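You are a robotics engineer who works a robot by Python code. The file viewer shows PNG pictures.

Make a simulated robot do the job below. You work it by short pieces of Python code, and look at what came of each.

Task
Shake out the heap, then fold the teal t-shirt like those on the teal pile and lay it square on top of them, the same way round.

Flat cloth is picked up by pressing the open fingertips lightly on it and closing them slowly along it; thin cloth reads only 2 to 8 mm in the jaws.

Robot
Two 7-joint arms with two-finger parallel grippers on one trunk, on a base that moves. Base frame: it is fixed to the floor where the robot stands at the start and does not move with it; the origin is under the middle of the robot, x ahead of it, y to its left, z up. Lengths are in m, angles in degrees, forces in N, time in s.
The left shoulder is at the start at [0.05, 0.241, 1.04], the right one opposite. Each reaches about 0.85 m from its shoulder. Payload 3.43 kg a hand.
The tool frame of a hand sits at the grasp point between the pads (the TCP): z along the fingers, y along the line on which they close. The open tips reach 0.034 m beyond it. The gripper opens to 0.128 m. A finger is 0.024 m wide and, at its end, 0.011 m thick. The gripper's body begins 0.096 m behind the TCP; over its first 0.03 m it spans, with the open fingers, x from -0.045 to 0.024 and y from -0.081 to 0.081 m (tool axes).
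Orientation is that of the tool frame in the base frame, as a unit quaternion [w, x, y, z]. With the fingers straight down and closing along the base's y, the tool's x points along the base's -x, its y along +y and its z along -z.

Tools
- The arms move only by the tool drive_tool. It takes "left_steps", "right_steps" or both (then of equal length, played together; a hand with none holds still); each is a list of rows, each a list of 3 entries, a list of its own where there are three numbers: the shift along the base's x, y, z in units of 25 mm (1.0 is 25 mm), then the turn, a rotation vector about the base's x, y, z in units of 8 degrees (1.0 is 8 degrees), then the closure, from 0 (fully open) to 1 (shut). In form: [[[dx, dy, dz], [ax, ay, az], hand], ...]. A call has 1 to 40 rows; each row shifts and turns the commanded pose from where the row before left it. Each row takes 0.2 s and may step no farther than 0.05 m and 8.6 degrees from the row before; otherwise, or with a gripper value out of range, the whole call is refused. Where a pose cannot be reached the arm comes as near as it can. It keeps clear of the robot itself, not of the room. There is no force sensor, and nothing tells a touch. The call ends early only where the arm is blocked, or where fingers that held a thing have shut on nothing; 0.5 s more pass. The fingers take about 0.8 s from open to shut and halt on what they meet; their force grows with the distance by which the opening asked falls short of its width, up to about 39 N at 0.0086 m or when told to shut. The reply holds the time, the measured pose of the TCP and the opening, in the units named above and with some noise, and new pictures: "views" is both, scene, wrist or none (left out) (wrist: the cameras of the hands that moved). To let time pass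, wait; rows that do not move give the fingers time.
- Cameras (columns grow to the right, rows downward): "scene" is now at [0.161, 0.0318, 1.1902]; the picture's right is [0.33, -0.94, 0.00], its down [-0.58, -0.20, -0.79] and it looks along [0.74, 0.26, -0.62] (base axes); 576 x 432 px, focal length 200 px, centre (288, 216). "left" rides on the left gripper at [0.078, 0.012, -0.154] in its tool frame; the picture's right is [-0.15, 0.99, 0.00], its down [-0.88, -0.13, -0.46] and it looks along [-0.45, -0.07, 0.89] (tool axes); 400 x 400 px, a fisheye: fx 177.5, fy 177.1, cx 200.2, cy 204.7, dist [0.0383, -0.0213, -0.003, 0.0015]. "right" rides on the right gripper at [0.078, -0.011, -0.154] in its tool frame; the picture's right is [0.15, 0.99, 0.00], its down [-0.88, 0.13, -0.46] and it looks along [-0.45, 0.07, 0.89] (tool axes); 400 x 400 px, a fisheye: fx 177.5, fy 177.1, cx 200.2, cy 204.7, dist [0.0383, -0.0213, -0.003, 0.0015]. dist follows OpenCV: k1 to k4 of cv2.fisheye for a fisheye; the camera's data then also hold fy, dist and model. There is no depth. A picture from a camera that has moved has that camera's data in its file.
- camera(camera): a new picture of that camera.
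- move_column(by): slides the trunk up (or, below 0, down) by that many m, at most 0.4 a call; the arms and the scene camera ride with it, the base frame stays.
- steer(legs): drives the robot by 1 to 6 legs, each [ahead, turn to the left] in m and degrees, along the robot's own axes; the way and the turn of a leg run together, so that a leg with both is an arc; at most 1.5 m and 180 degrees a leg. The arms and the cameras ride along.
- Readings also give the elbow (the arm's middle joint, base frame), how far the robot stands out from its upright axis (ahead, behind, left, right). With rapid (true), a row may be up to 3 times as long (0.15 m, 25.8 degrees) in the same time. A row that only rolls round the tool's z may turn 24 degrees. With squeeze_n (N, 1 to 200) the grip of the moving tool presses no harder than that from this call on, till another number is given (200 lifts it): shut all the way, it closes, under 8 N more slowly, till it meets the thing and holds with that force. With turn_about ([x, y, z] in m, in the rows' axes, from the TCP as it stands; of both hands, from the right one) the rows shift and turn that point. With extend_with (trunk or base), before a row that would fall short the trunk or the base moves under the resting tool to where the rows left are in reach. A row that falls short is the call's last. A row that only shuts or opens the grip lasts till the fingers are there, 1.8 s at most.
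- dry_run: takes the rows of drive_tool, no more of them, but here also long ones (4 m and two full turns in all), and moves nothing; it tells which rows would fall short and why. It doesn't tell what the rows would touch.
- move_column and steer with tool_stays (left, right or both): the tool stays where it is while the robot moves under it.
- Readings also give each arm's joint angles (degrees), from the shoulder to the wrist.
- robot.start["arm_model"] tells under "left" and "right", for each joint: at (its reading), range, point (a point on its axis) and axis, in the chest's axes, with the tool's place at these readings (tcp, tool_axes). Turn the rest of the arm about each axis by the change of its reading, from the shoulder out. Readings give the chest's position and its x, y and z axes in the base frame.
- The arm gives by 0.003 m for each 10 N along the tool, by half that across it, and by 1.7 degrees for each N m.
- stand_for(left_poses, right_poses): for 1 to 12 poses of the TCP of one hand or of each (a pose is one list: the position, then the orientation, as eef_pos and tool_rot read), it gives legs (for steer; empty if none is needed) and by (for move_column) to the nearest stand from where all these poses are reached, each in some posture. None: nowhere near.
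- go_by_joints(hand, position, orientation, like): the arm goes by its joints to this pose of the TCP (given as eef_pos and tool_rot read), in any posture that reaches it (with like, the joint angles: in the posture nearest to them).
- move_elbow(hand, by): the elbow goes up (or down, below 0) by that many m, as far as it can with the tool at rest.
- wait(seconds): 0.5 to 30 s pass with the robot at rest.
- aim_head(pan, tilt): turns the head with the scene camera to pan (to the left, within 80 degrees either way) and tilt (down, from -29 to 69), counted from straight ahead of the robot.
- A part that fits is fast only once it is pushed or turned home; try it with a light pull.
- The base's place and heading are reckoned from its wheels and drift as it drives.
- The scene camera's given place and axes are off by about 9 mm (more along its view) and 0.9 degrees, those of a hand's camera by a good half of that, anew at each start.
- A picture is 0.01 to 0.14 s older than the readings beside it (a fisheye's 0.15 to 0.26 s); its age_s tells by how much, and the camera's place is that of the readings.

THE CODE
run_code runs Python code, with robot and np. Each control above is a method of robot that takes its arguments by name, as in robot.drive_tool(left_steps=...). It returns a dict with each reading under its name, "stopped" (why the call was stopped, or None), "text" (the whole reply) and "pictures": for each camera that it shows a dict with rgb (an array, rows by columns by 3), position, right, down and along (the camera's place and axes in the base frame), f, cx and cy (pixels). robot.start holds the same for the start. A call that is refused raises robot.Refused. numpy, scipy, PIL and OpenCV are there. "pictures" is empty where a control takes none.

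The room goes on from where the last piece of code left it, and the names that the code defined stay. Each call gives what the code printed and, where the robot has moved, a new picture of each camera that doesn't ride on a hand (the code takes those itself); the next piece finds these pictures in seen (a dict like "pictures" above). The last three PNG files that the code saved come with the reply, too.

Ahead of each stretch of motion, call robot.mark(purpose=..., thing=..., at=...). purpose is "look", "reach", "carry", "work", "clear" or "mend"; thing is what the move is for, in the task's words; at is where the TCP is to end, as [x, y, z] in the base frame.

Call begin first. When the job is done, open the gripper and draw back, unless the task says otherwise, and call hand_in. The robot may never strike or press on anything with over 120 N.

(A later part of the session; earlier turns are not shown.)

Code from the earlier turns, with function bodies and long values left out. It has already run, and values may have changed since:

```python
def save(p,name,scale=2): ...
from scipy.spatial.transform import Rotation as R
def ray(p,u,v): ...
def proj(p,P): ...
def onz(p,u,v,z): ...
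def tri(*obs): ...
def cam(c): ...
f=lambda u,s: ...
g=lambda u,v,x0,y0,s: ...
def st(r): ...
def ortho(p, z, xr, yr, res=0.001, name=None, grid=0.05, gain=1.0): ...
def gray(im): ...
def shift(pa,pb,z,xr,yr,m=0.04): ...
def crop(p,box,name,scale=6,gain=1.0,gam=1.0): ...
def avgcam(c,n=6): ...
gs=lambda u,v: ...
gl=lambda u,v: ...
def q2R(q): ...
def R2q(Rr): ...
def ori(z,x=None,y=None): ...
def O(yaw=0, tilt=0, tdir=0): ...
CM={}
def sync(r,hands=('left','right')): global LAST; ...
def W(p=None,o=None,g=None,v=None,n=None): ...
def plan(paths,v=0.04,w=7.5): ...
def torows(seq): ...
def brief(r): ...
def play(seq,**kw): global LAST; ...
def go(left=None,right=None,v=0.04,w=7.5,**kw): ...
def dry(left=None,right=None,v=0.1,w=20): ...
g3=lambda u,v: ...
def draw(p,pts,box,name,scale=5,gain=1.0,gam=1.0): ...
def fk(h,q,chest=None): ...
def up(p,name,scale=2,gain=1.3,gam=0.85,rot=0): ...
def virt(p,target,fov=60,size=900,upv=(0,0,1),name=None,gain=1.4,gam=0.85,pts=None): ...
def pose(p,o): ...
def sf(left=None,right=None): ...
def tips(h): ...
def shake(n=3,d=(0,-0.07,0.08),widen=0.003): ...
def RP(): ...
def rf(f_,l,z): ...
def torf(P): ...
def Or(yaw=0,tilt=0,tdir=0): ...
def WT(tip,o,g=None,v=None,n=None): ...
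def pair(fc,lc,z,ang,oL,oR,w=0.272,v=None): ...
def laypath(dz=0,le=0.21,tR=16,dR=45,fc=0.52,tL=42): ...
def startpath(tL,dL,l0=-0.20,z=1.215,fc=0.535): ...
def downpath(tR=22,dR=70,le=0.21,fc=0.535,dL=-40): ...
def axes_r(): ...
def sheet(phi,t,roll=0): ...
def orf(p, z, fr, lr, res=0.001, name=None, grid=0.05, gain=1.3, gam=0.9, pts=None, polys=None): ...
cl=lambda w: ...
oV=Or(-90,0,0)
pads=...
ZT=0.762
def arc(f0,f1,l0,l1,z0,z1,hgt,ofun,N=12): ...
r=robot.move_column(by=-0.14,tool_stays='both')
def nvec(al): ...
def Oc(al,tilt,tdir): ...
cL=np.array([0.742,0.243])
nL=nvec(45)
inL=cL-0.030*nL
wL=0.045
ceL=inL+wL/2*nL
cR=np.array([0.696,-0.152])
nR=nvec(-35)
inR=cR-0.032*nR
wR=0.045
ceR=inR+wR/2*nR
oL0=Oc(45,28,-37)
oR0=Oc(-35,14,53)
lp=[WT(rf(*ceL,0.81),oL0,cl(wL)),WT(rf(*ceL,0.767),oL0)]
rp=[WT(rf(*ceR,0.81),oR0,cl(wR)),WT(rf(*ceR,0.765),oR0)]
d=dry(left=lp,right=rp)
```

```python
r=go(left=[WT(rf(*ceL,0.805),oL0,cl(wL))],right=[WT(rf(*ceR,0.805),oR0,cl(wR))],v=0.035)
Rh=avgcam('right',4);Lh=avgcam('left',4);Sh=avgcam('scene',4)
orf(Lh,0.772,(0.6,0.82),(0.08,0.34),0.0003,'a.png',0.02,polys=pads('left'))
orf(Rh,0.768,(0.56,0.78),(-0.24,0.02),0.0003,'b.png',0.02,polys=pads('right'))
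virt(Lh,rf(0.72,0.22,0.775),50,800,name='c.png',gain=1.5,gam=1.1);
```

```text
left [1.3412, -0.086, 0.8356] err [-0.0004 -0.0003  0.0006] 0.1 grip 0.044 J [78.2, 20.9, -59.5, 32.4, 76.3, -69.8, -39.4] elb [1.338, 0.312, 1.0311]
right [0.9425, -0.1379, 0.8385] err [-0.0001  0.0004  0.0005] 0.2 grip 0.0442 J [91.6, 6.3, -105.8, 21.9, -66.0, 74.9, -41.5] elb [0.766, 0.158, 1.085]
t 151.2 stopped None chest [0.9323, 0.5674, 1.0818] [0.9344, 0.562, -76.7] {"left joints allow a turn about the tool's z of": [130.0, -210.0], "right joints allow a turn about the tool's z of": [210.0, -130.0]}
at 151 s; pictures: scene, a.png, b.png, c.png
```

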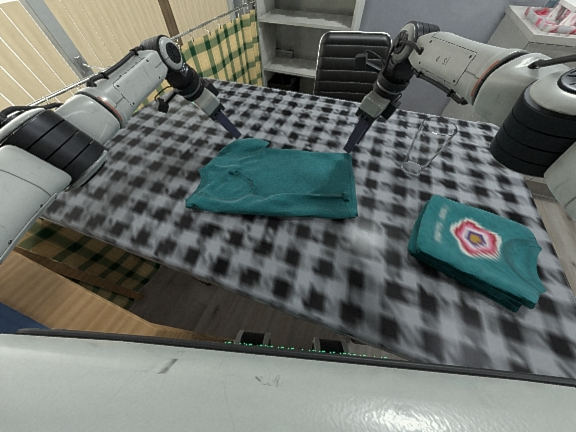

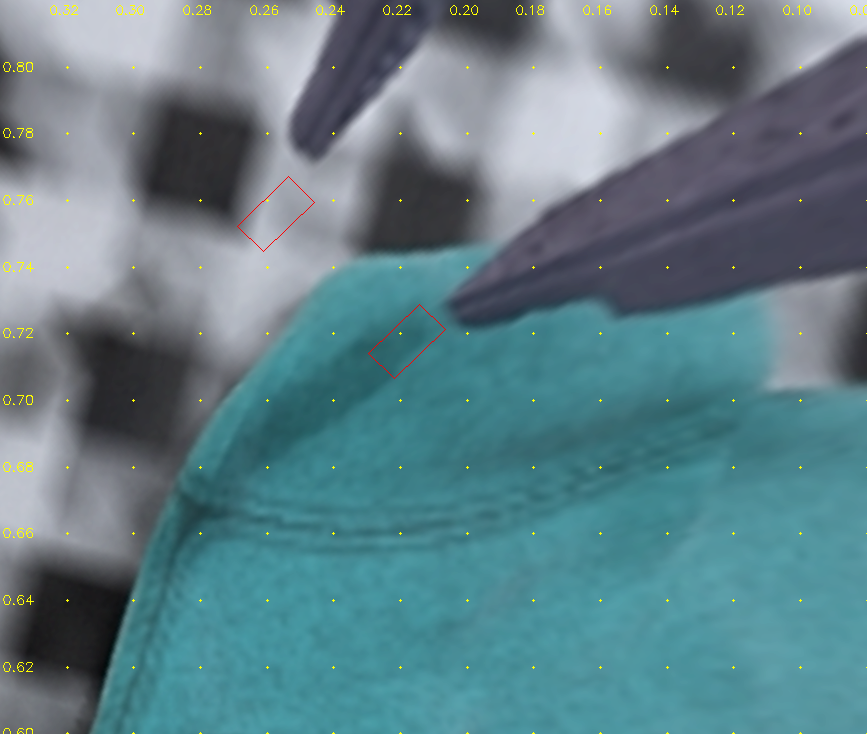

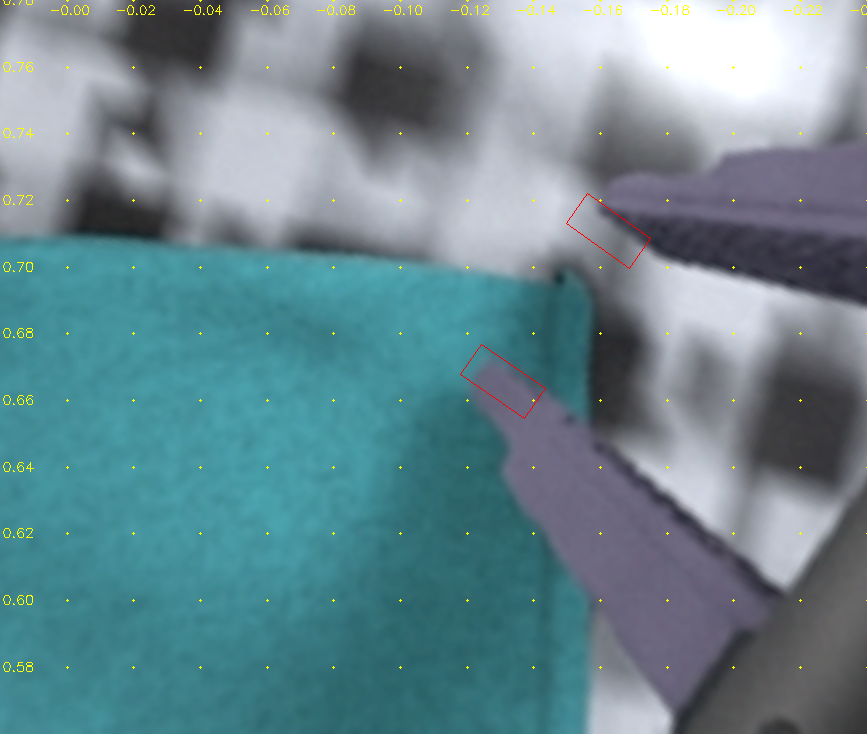

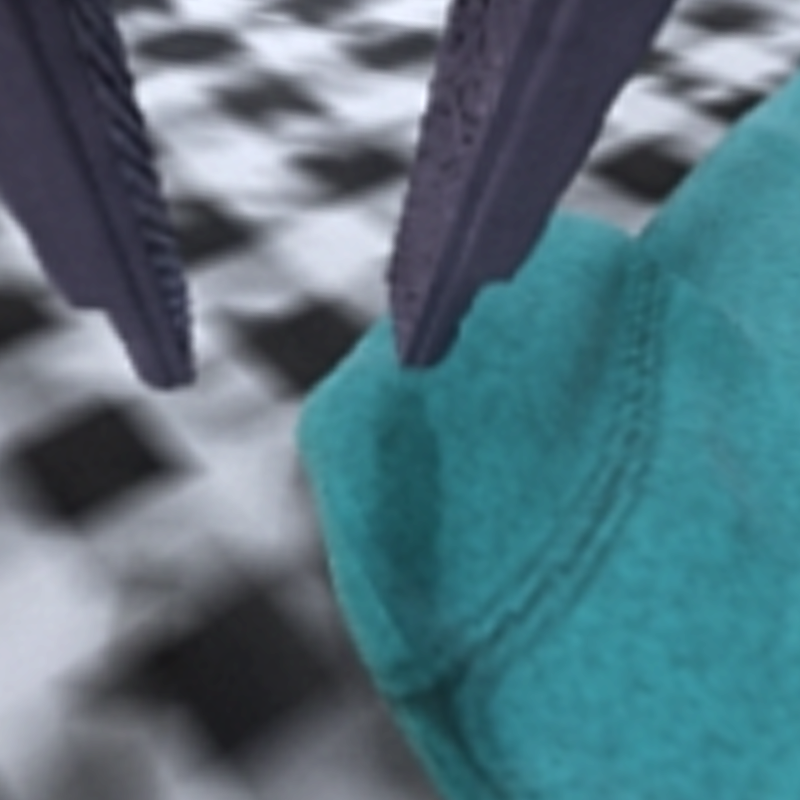

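```python
def lowz(o,w):
    return min(o.apply([x,s*y,0])[2] for x in(-.012,.012) for s in(1,-1) for y in(w/2,w/2+.011))
def pinch(ce,n,o,w,press=0.0015,zs=None):
    zs=ZT if zs is None else zs
    z=zs+0.001-lowz(o,w)-press; p0=rf(ce[0],ce[1],z)
    F,Lv,Z=axes_r(); y=o.apply([0,1,0]); nb=n[0]*F+n[1]*Lv
    if y@nb>0: y=-y
    p1=p0+y*(w-0.006)/2
    return [WT(p0+[0,0,0.012],o,cl(w),v=0.016),WT(p0,o,v=0.006),W(n=1),WT(p1,o,cl(0.006),n=7),W(g=1.,n=1),W(n=1)]
ceL=ceL-0.002*nL; ceR=ceR+np.array([0.0,-0.003])
robot.mark(purpose="reach",thing="far sleeve and hem corner of the teal t-shirt",at=[float(x) for x in rf(*ceL,0.80)])
r=go(left=pinch(ceL,nL,oL0,wL,0.001),right=pinch(ceR,nR,oR0,wR))
print(torf(tips('left')),torf(tips('right')))
Rh=avgcam('right',2);Lh=avgcam('left',2)
crop(Lh,(140,130,260,250),'a.png',7,1.3);crop(Rh,(140,130,260,250),'b.png',7,1.3)
```

```text
left [1.3234, -0.0746, 0.8004] err [0.0002 0.     0.0019] 0.3 grip 0.0028 J [72.4, 23.7, -59.4, 41.6, 74.5, -67.2, -34.6] elb [1.349, 0.326, 1.004]
right [0.9462, -0.1204, 0.7986] err [-0.0007  0.0003  0.0011] 0.2 grip 0.0025 J [89.9, 12.0, -107.3, 36.1, -68.5, 67.7, -34.2] elb [0.735, 0.154, 1.075]
t 154.8 stopped None chest [0.9325, 0.5677, 1.0818] [0.9344, 0.5619, -76.7] {"left joints allow a turn about the tool's z of": [140.0, -210.0], "right joints allow a turn about the tool's z of": [210.0, -140.0]}
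[0.72165028 0.22232573 0.76849356] [ 0.67215944 -0.13832713  0.7645195 ]
at 155 s; pictures: scene, a.png, b.png
```

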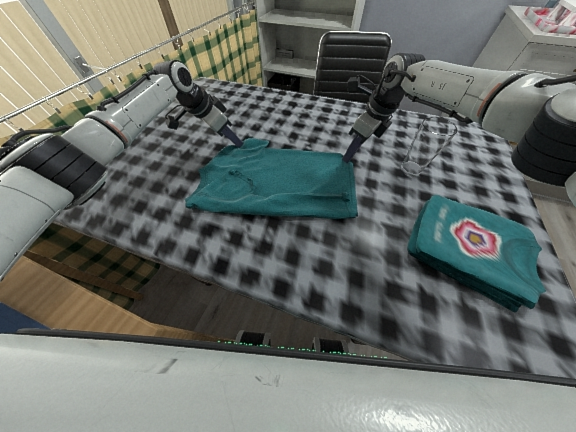

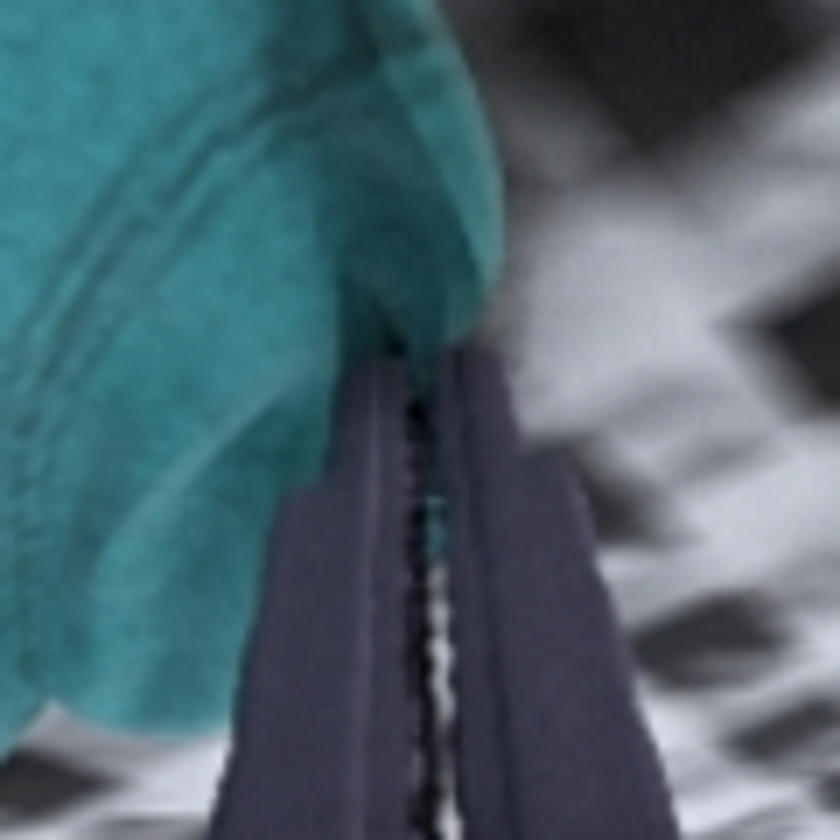

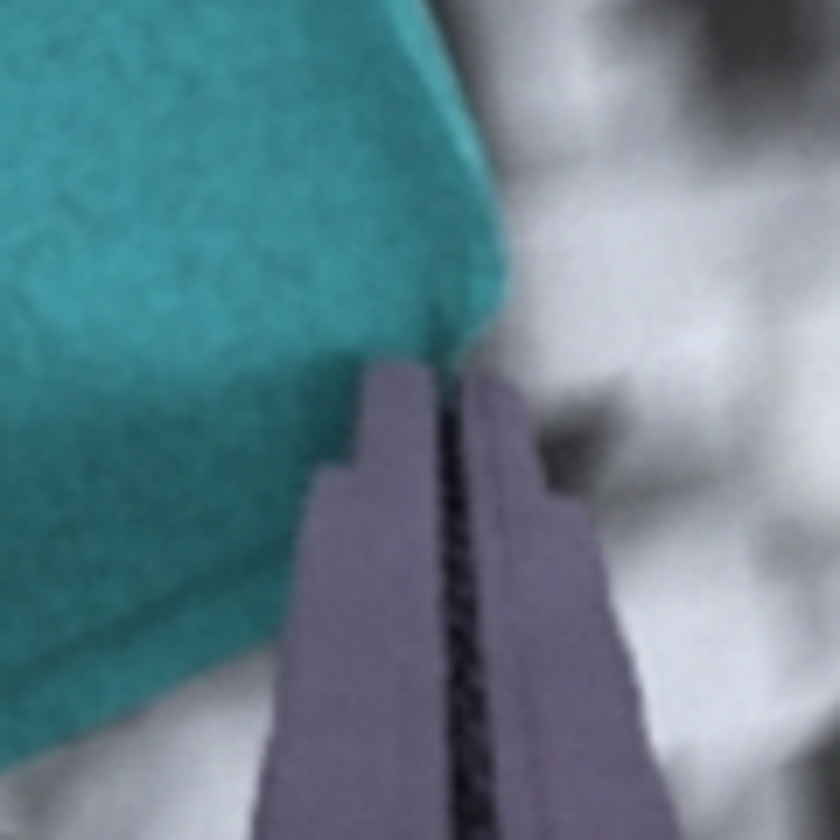

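```python
def oint(o0,o1): 
    rv=(o1*o0.inv()).as_rotvec(); return lambda t:R.from_rotvec(rv*t)*o0
pl=torf(tips('left'));pr=torf(tips('right'))
lpa=arc(pl[0],0.522,pl[1],0.221,pl[2],0.792,0.085,oint(oL0,Oc(-42,6,-127)),N=14)
rpa=arc(pr[0],0.591,pr[1],-0.137,pr[2],0.778,0.036,oint(oR0,Oc(33,0,0)),N=14)
d=dry(left=lpa,right=rpa)
if 'every row' in d['text']:
    robot.mark(purpose="work",thing="fold the far side of the teal t-shirt in",at=[float(x) for x in lpa[-1]['p']])
    r=go(left=lpa,right=rpa,w=8.5)
    Rh=avgcam('right',4);Lh=avgcam('left',4);Sh=avgcam('scene',4)
    virt(Sh,rf(0.55,0.09,0.78),60,1100,name='a.png',gain=1.5,gam=1.0)
    orf(Lh,0.778,(0.38,0.74),(0.0,0.38),0.0004,'b.png',0.02)
    orf(Rh,0.775,(0.38,0.74),(-0.22,0.14),0.0004,'c.png',0.02)
```

```text
every row is in reach
left [1.2722, 0.1036, 0.8254] err [-0.0006  0.0003 -0.0004] 0.2 grip 0.0028 J [75.2, 37.5, -69.7, 79.6, 82.2, -98.5, -92.1] elb [1.405, 0.37, 1.02]
right [0.9367, -0.0441, 0.812] err [-0.0003  0.0007  0.    ] 0.4 grip 0.0025 J [96.1, 15.3, -110.2, 56.2, -74.2, 78.0, -85.0] elb [0.717, 0.154, 1.104]
t 158.3 stopped None chest [0.9325, 0.5673, 1.0788] [0.9344, 0.5619, -76.7] {"left joints allow a turn about the tool's z of": [80.0, -270.0], "right joints allow a turn about the tool's z of": [260.0, -80.0]}
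at 159 s; pictures: scene, a.png, b.png, c.png
```

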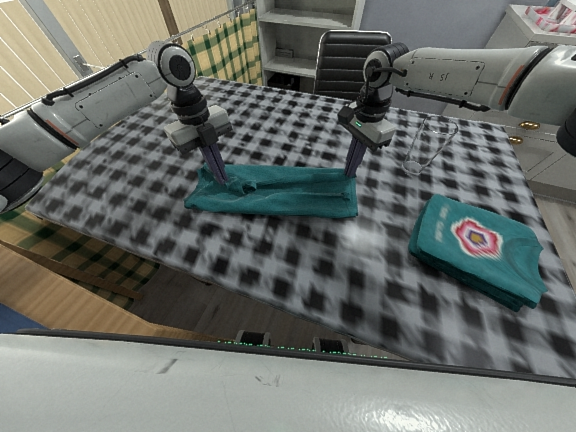

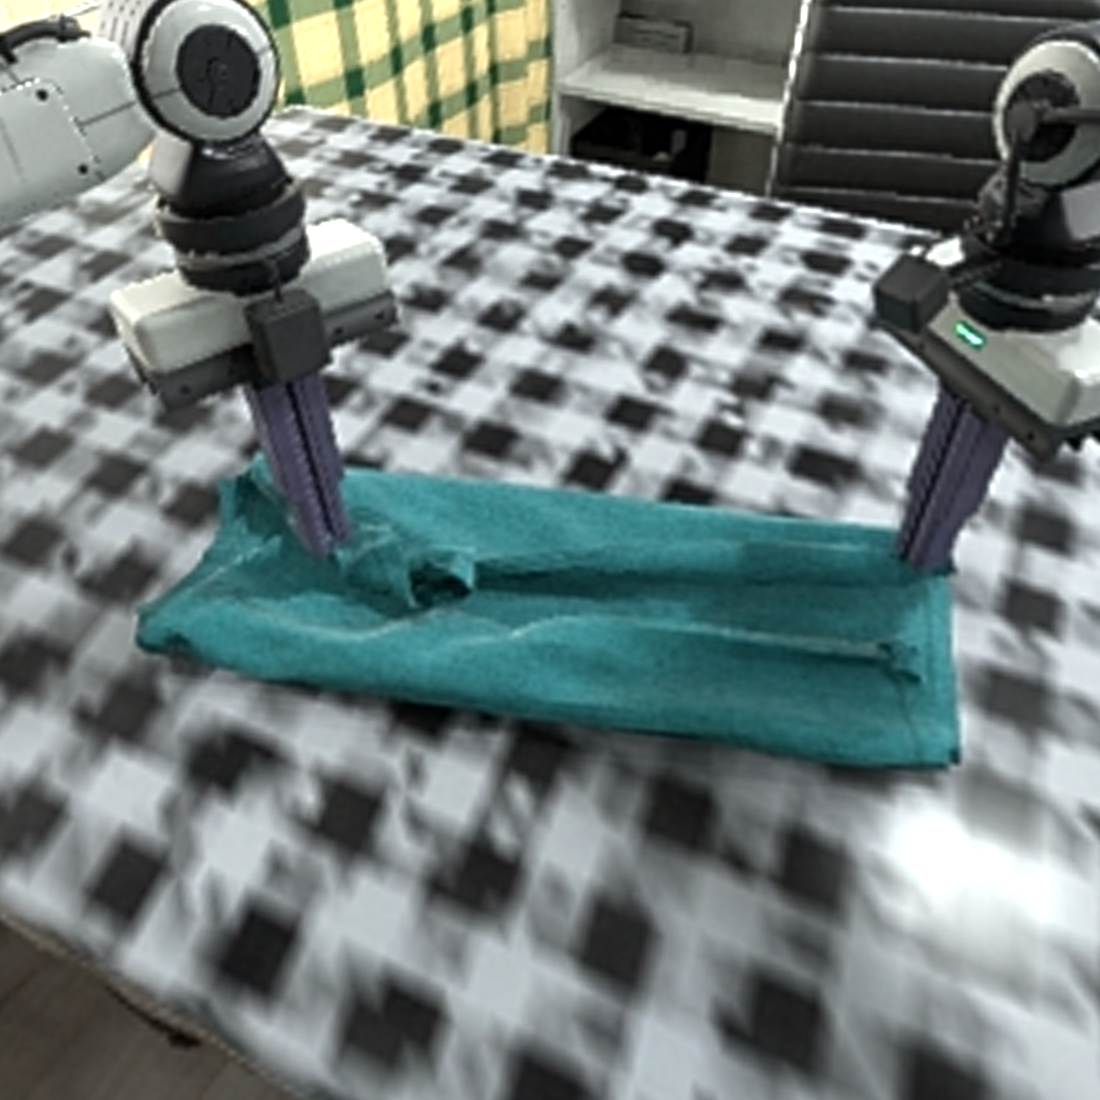

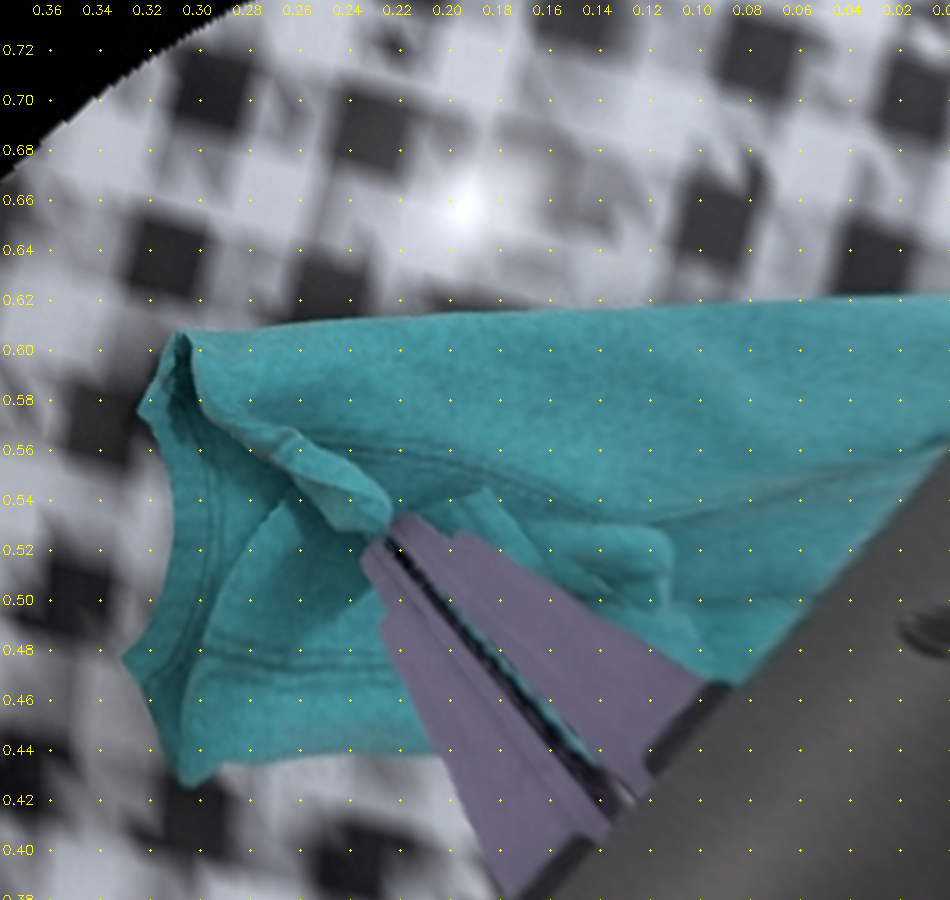

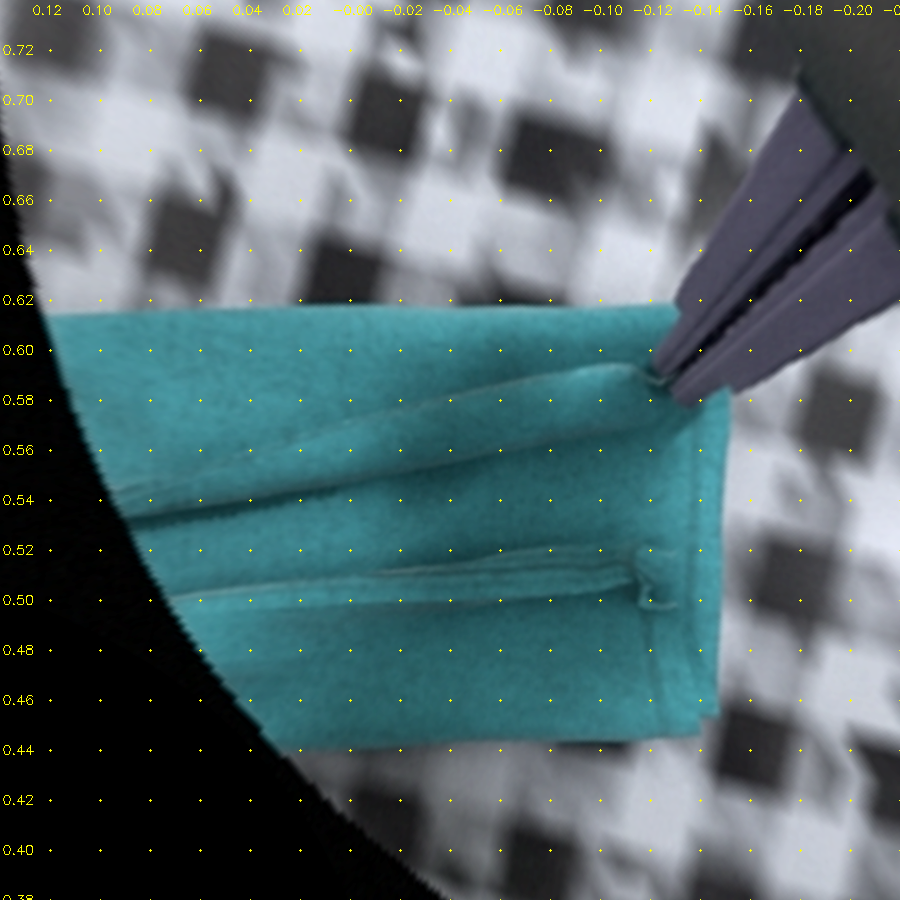

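```python
oL1=CM['left'][1]; oR1=CM['right'][1]
aL=np.array([0.536,0.221]); aR=np.array([0.599,-0.138]); mL=-nvec(-42); mR=-nvec(33)
lp=[WT(rf(*aL,0.777),oL1,n=3),WT(rf(*(aL+0.019*mL),0.777),oL1,cl(0.042),n=4),W(n=2),WT(rf(*(aL+0.04*mL),0.79),oL1,v=0.012),WT(rf(0.50,0.27,0.87),Oc(-25,0,0),v=0.03)]
rp=[WT(rf(*aR,0.770),oR1,n=3),WT(rf(*(aR+0.019*mR),0.770),oR1,cl(0.042),n=4),W(n=2),WT(rf(*(aR+0.04*mR),0.783),oR1,v=0.012),WT(rf(0.52,-0.13,0.87),Oc(15,0,0),v=0.03)]
d=dry(left=lp,right=rp)
if 'every row' in d['text']:
    robot.mark(purpose="clear",thing="far side of the teal t-shirt",at=[float(x) for x in lp[-1]['p']])
    r=go(left=lp,right=rp)
    Rh=avgcam('right',4);Lh=avgcam('left',4);Sh=avgcam('scene',6)
    virt(Sh,rf(0.53,0.09,0.78),60,1100,name='a.png',gain=1.5,gam=1.0)
    orf(Lh,0.778,(0.38,0.68),(0.0,0.38),0.0004,'b.png',0.02)
    orf(Rh,0.775,(0.38,0.68),(-0.22,0.16),0.0004,'c.png',0.02)
```

```text
every row is in reach
left [1.3118, 0.1376, 0.9035] err [-0.0004  0.0002 -0.0005] 0.4 grip 0.0417 J [84.4, 46.1, -71.0, 89.9, 85.9, -105.0, -72.7] elb [1.436, 0.401, 1.064]
right [0.9264, 0.026, 0.9044] err [-0.0011  0.0001  0.0004] 0.3 grip 0.0417 J [110.0, 24.7, -109.7, 80.8, -70.3, 82.2, -53.2] elb [0.663, 0.17, 1.173]
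t 162.4 stopped None chest [0.9326, 0.5672, 1.0797] [0.9343, 0.5619, -76.7] {"left joints allow a turn about the tool's z of": [100.0, -240.0], "right joints allow a turn about the tool's z of": [240.0, -120.0]}
at 162 s; pictures: scene, a.png, b.png, c.png
```

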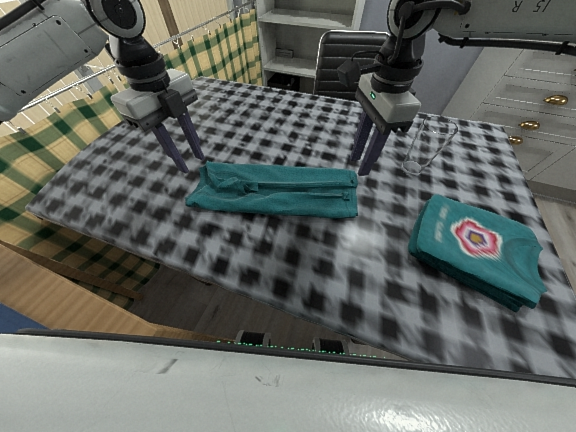

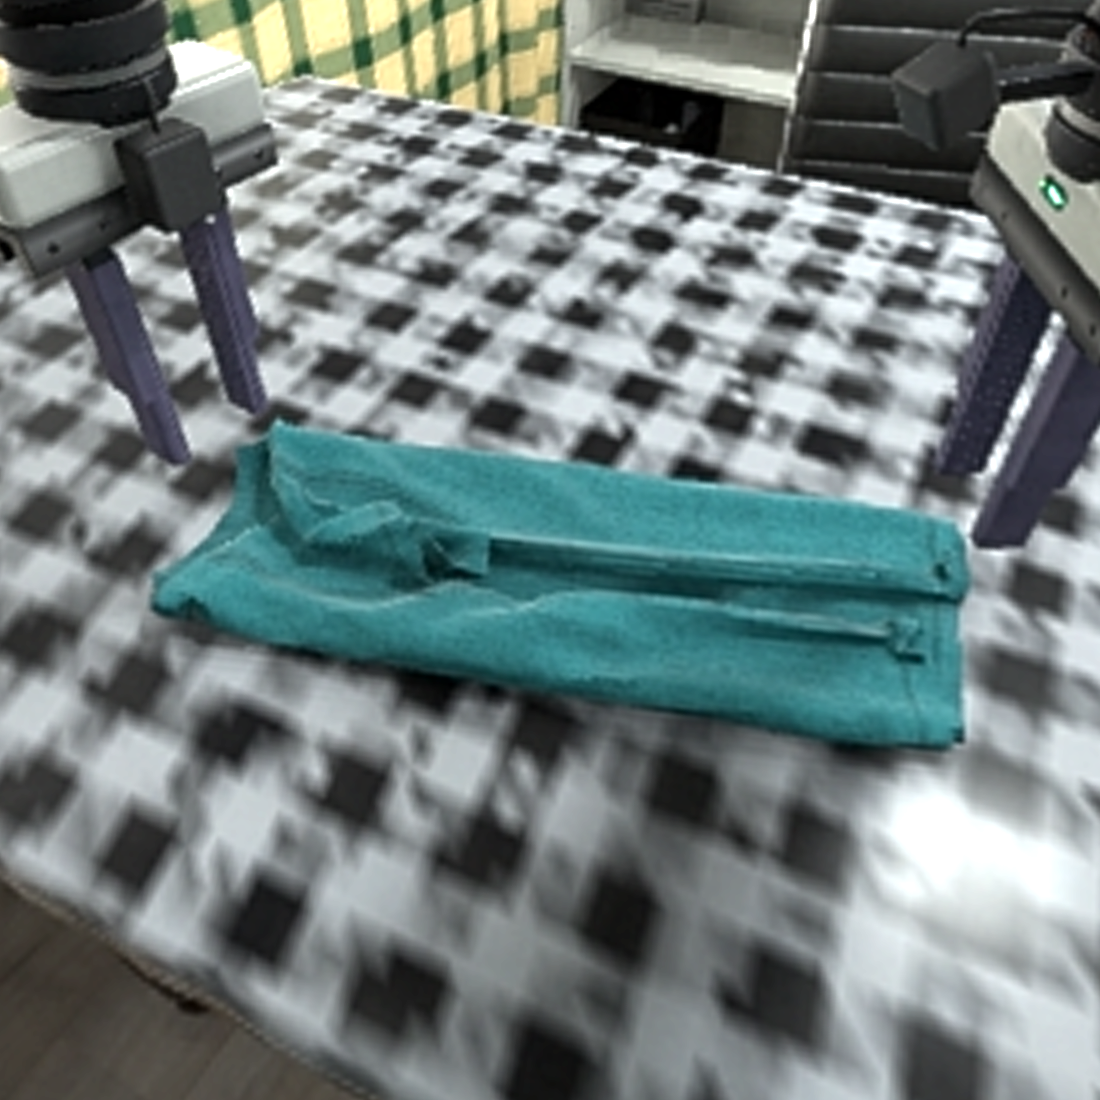

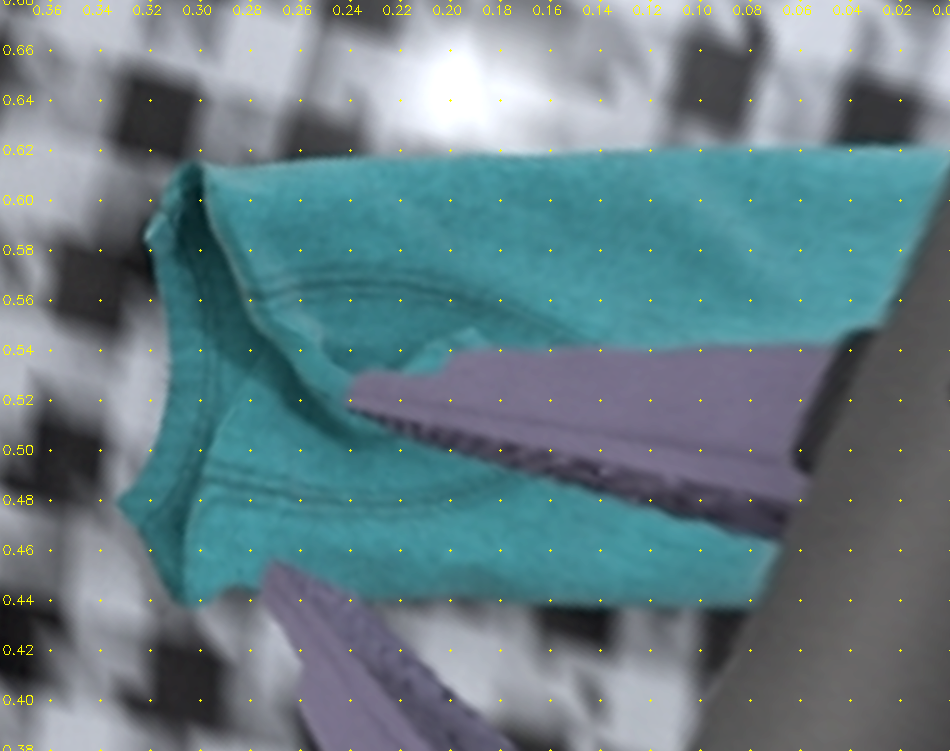

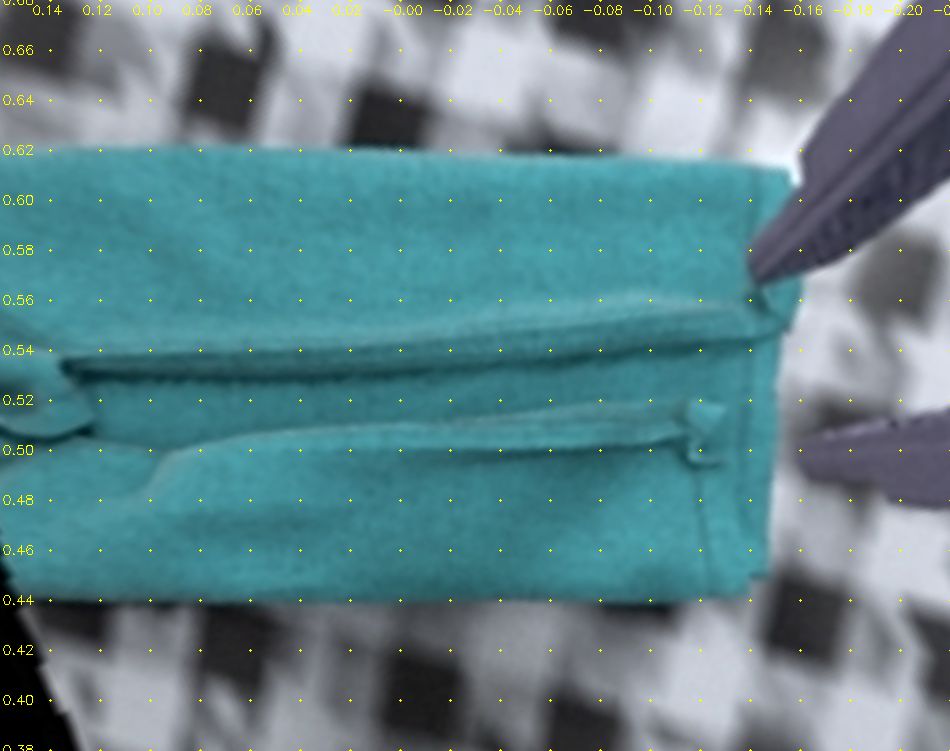

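```python
V1=virt(Sh,rf(0.53,0.19,0.785),26,900,name='a.png',gain=1.7,gam=1.1)
V2=virt(Rh,rf(0.53,0.17,0.785),35,900,name='b.png',gain=1.7,gam=1.1)
V3=virt(Lh,rf(0.54,0.21,0.785),45,900,upv=(0,-1,0),name='c.png',gain=1.7,gam=1.1)
```

```text
at 162 s; pictures: a.png, b.png, c.png
```

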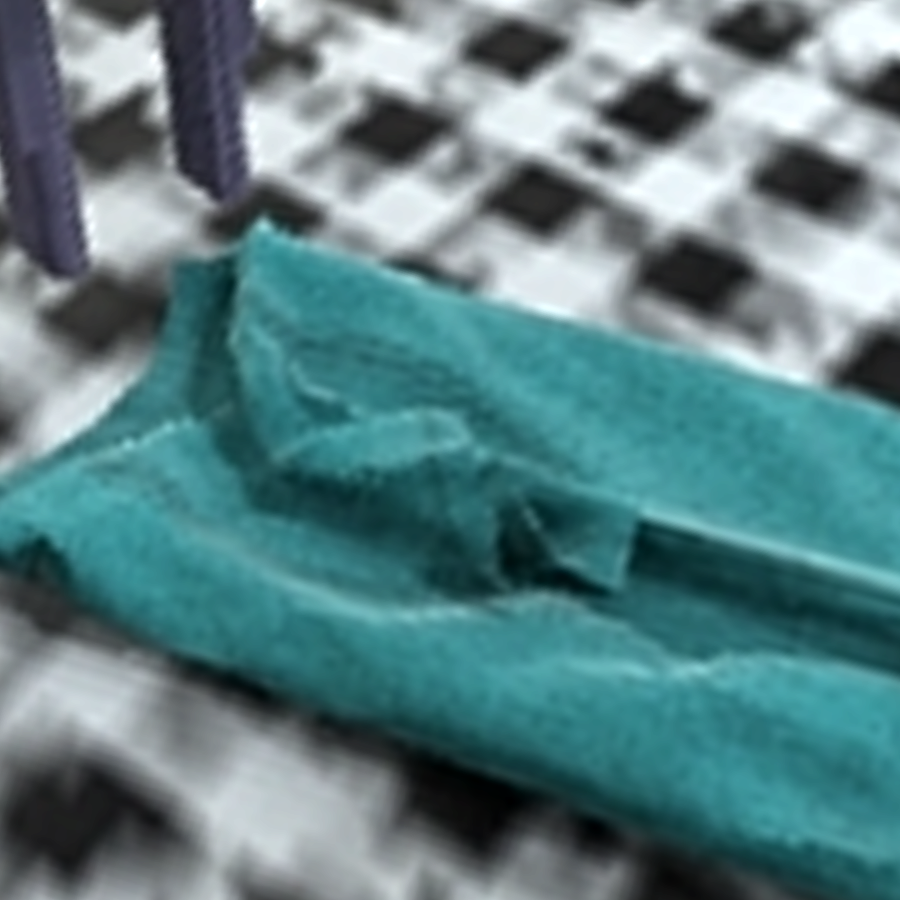

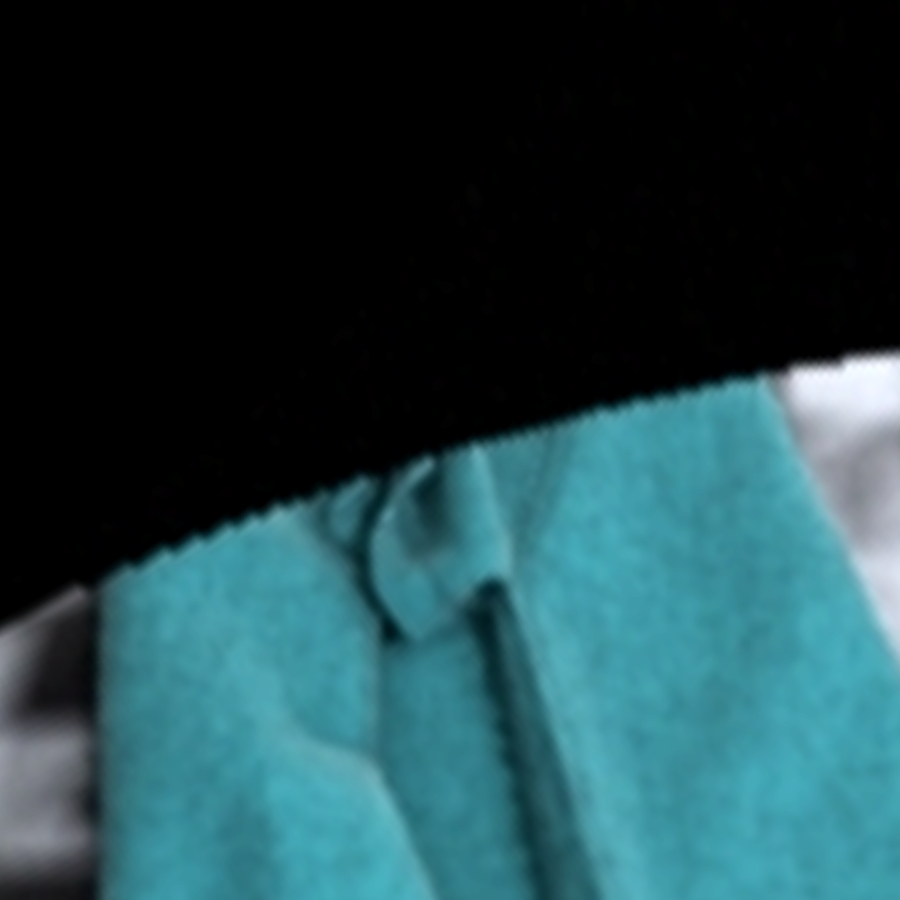

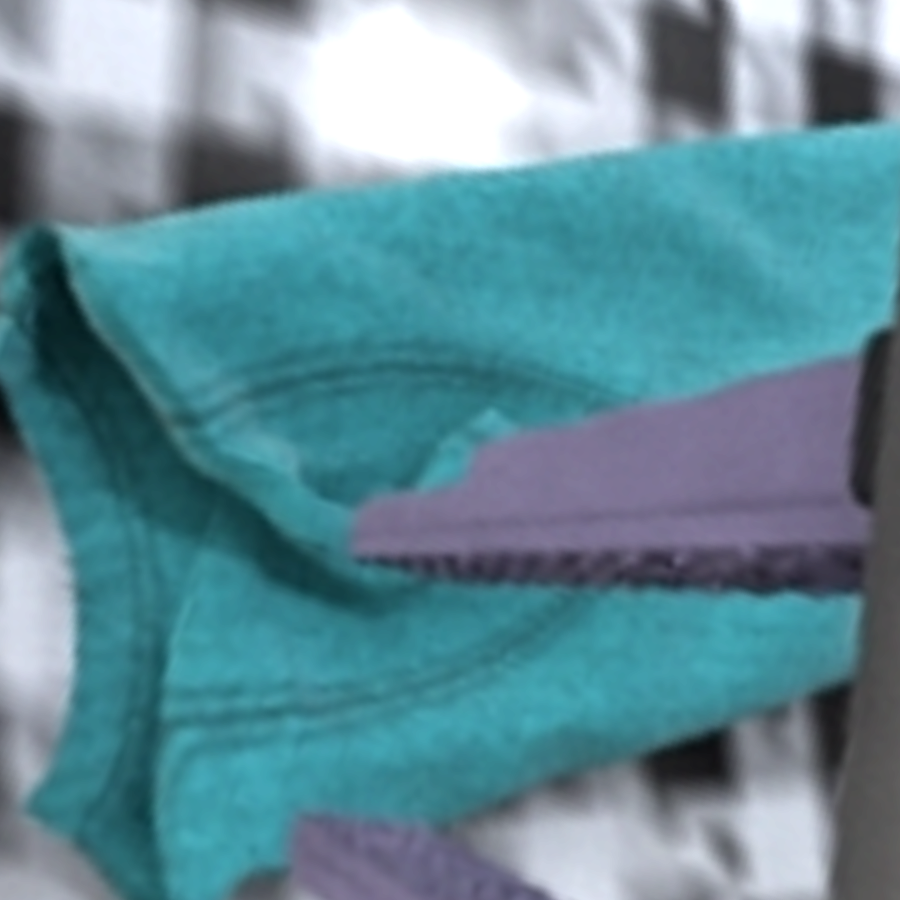

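```python
def trf(*a):
    X,e=tri(*a); return torf(X).round(4),e
print('tuck tip',trf((V1,445,412),(V3,490,410)))
print('far shoulder corner',trf((V1,263,218),(V3,42,226)))
print('shoulder seam',trf((V1,235,335),(V3,175,425)))
print('far neck tip',trf((V1,175,262),(V3,2,320)))
print('armpit',trf((V1,642,515),(V2,500,580)))
print('cuff low',trf((V1,620,590),(V2,412,640)))
```

```text
tuck tip (array([0.5469, 0.1974, 0.7853]), [0.0024, 0.0024])
far shoulder corner (array([0.6143, 0.3027, 0.7792]), [0.0007, 0.0007])
shoulder seam (array([0.5599, 0.2817, 0.7752]), [0.0021, 0.0021])
far neck tip (array([0.5903, 0.3195, 0.773 ]), [0.0058, 0.0058])
armpit (array([0.534 , 0.1291, 0.7817]), [0.0017, 0.0017])
cuff low (array([0.5126, 0.1261, 0.7692]), [0.0003, 0.0003])
at 162 s; pictures: none, as the robot has not moved
```

```python
oL=Or(-180,0,0)
# next grasps (last fold)
wL=0.053; ceL=np.array([0.598,0.275+wL/2]); nL=np.array([0,1.])
wR=0.05; nR=nvec(135); inR=np.array([0.437,0.305])-0.035*nR; ceR=inR+wR/2*nR
oRs=Or(-135,24,45)
lp=[WT(rf(0.574,0.197,0.815),Or(-172,0,0),cl(0.004),v=0.03),WT(rf(0.574,0.195,0.780),oL,v=0.015),WT(rf(0.50,0.192,0.779),oL,v=0.014),WT(rf(0.475,0.192,0.785),oL,v=0.014),WT(rf(0.53,0.26,0.85),oL,cl(0.03),v=0.035),WT(rf(*ceL,0.85),oL,cl(wL),v=0.035)]
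d=dry(left=lp)
if 'every row' in d['text']:
    robot.mark(purpose="work",thing="smooth the far sleeve of the teal t-shirt",at=[float(x) for x in lp[3]['p']])
    r=go(left=lp,w=8.3)
    Lh=avgcam('left',4);Sh=avgcam('scene',6)
    virt(Sh,rf(0.53,0.19,0.785),34,900,name='a.png',gain=1.7,gam=1.1)
    orf(Lh,0.778,(0.38,0.68),(0.04,0.38),0.0004,'b.png',0.02,polys=pads('left'))
    dry(right=[WT(rf(0.42,0.10,0.86),Or(-110,12,45),cl(wR)),WT(rf(*ceR,0.81),oRs),WT(rf(*ceR,0.768),oRs)])
```

```text
every row is in reach
left [1.3656, 0.0499, 0.8831] err [ 0.0003  0.0006 -0.0009] 0.2 grip 0.0529 J [87.8, 33.3, -76.3, 56.0, 81.5, -99.1, -158.1] elb [1.39, 0.347, 1.074]
right [0.9267, 0.0262, 0.9045] err [-0.0008  0.0003  0.0005] 0.3 grip 0.0417 J [110.0, 24.6, -109.6, 80.7, -70.2, 82.3, -53.4] elb [0.663, 0.17, 1.172]
t 167.9 stopped None chest [0.9326, 0.5673, 1.0795] [0.9344, 0.5619, -76.7] {"left joints allow a turn about the tool's z of": [10.0, -330.0]}
right hand would fall short: row 6, 7 (row 6: the arm would meet the robot's body; short by 0.061 m and 9.0 degrees; no clear posture reaches the last pose from here; it does with the tool turned by [5.0, -28.0, 9.0] degrees about the base axes; with extend_with the robot looks for a place from which the rows are in reach)
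at 168 s; pictures: scene, a.png, b.png
```

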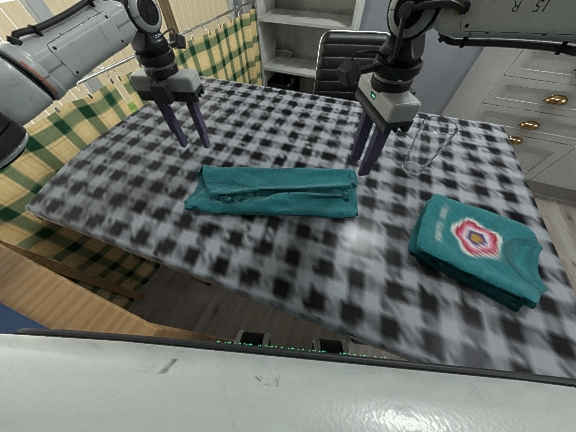

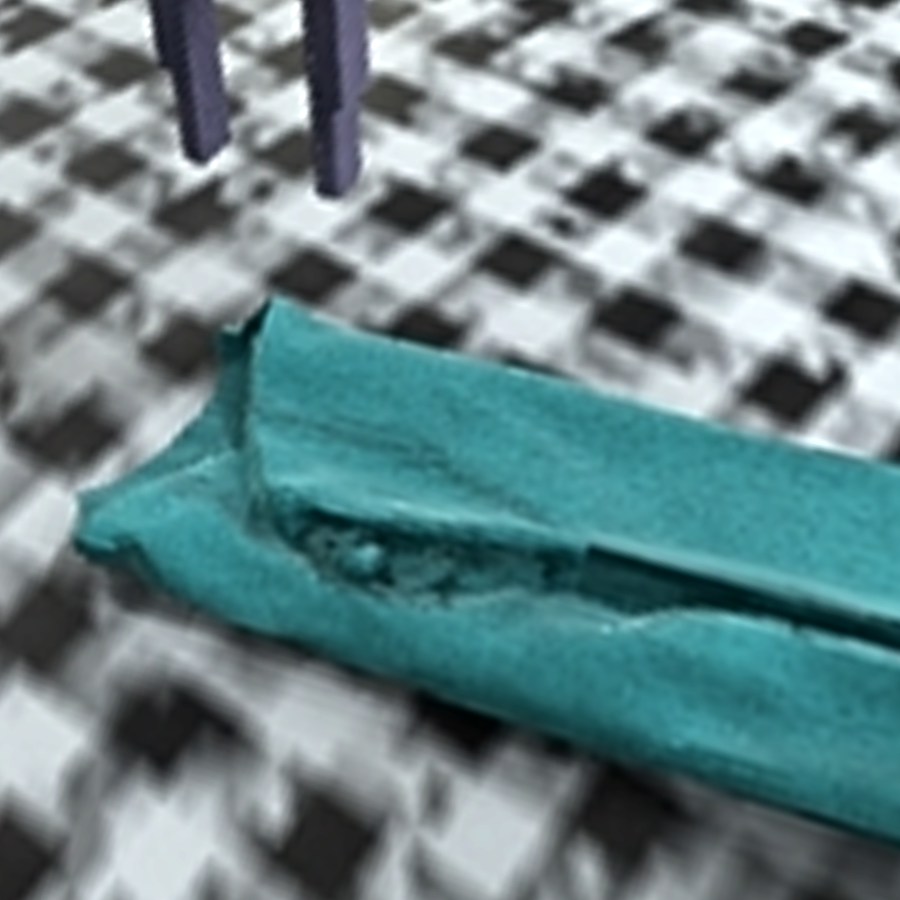

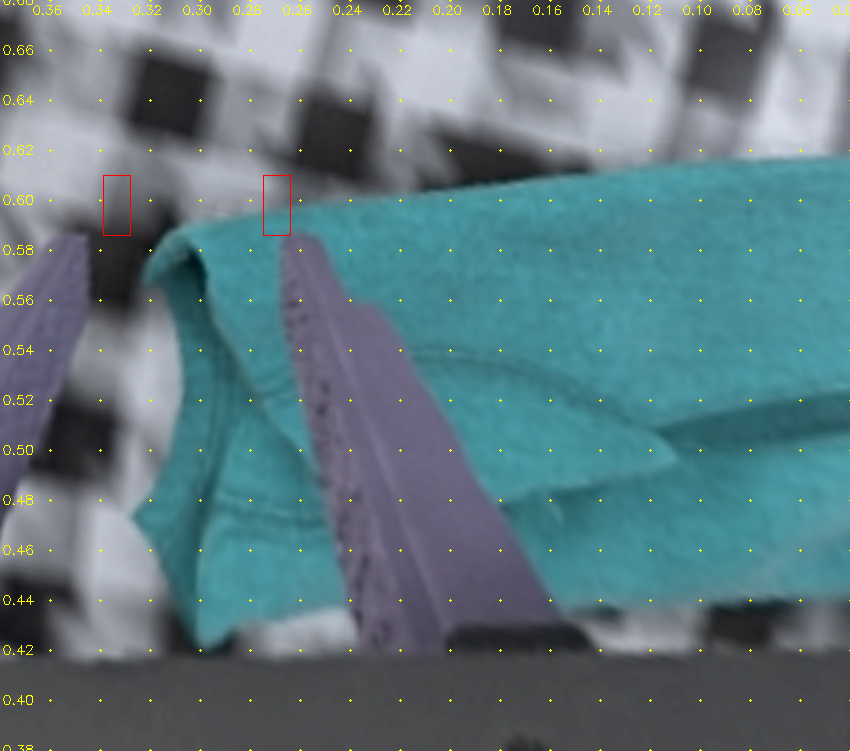

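```python
robot.mark(purpose="mend",thing="far sleeve of the teal t-shirt",at=[float(x) for x in rf(0.48,0.2,0.87)])
r=go(left=[WT(rf(0.475,0.20,0.84),Or(-180,0,0),cl(0.085),v=0.035)])
Li=avgcam('left',8);Sh=avgcam('scene',10)
V3=virt(Li,rf(0.50,0.2,0.78),50,1000,upv=axes_r()[0],name='c.png',gain=2.0,gam=1.3)
V1=virt(Sh,rf(0.51,0.19,0.785),24,900,name='a.png',gain=2.3,gam=1.2)
orf(Li,0.778,(0.40,0.66),(0.06,0.34),0.0003,'b.png',0.02,gain=1.9,gam=1.3);
```

```text
left [1.2377, 0.1462, 0.872] err [-0.0006  0.0006 -0.002 ] 0.4 grip 0.0851 J [82.9, 41.0, -75.1, 97.3, 85.8, -101.0, -124.7] elb [1.419, 0.379, 1.053]
right [0.9266, 0.0262, 0.9042] err [-0.0009  0.0003  0.0002] 0.2 grip 0.0417 J [110.0, 24.6, -109.6, 80.7, -70.2, 82.4, -53.4] elb [0.663, 0.17, 1.172]
t 169.4 stopped None chest [0.9326, 0.5673, 1.0787] [0.9344, 0.5619, -76.7] {"left joints allow a turn about the tool's z of": [40.0, -300.0]}
at 169 s; pictures: scene, c.png, a.png, b.png
```

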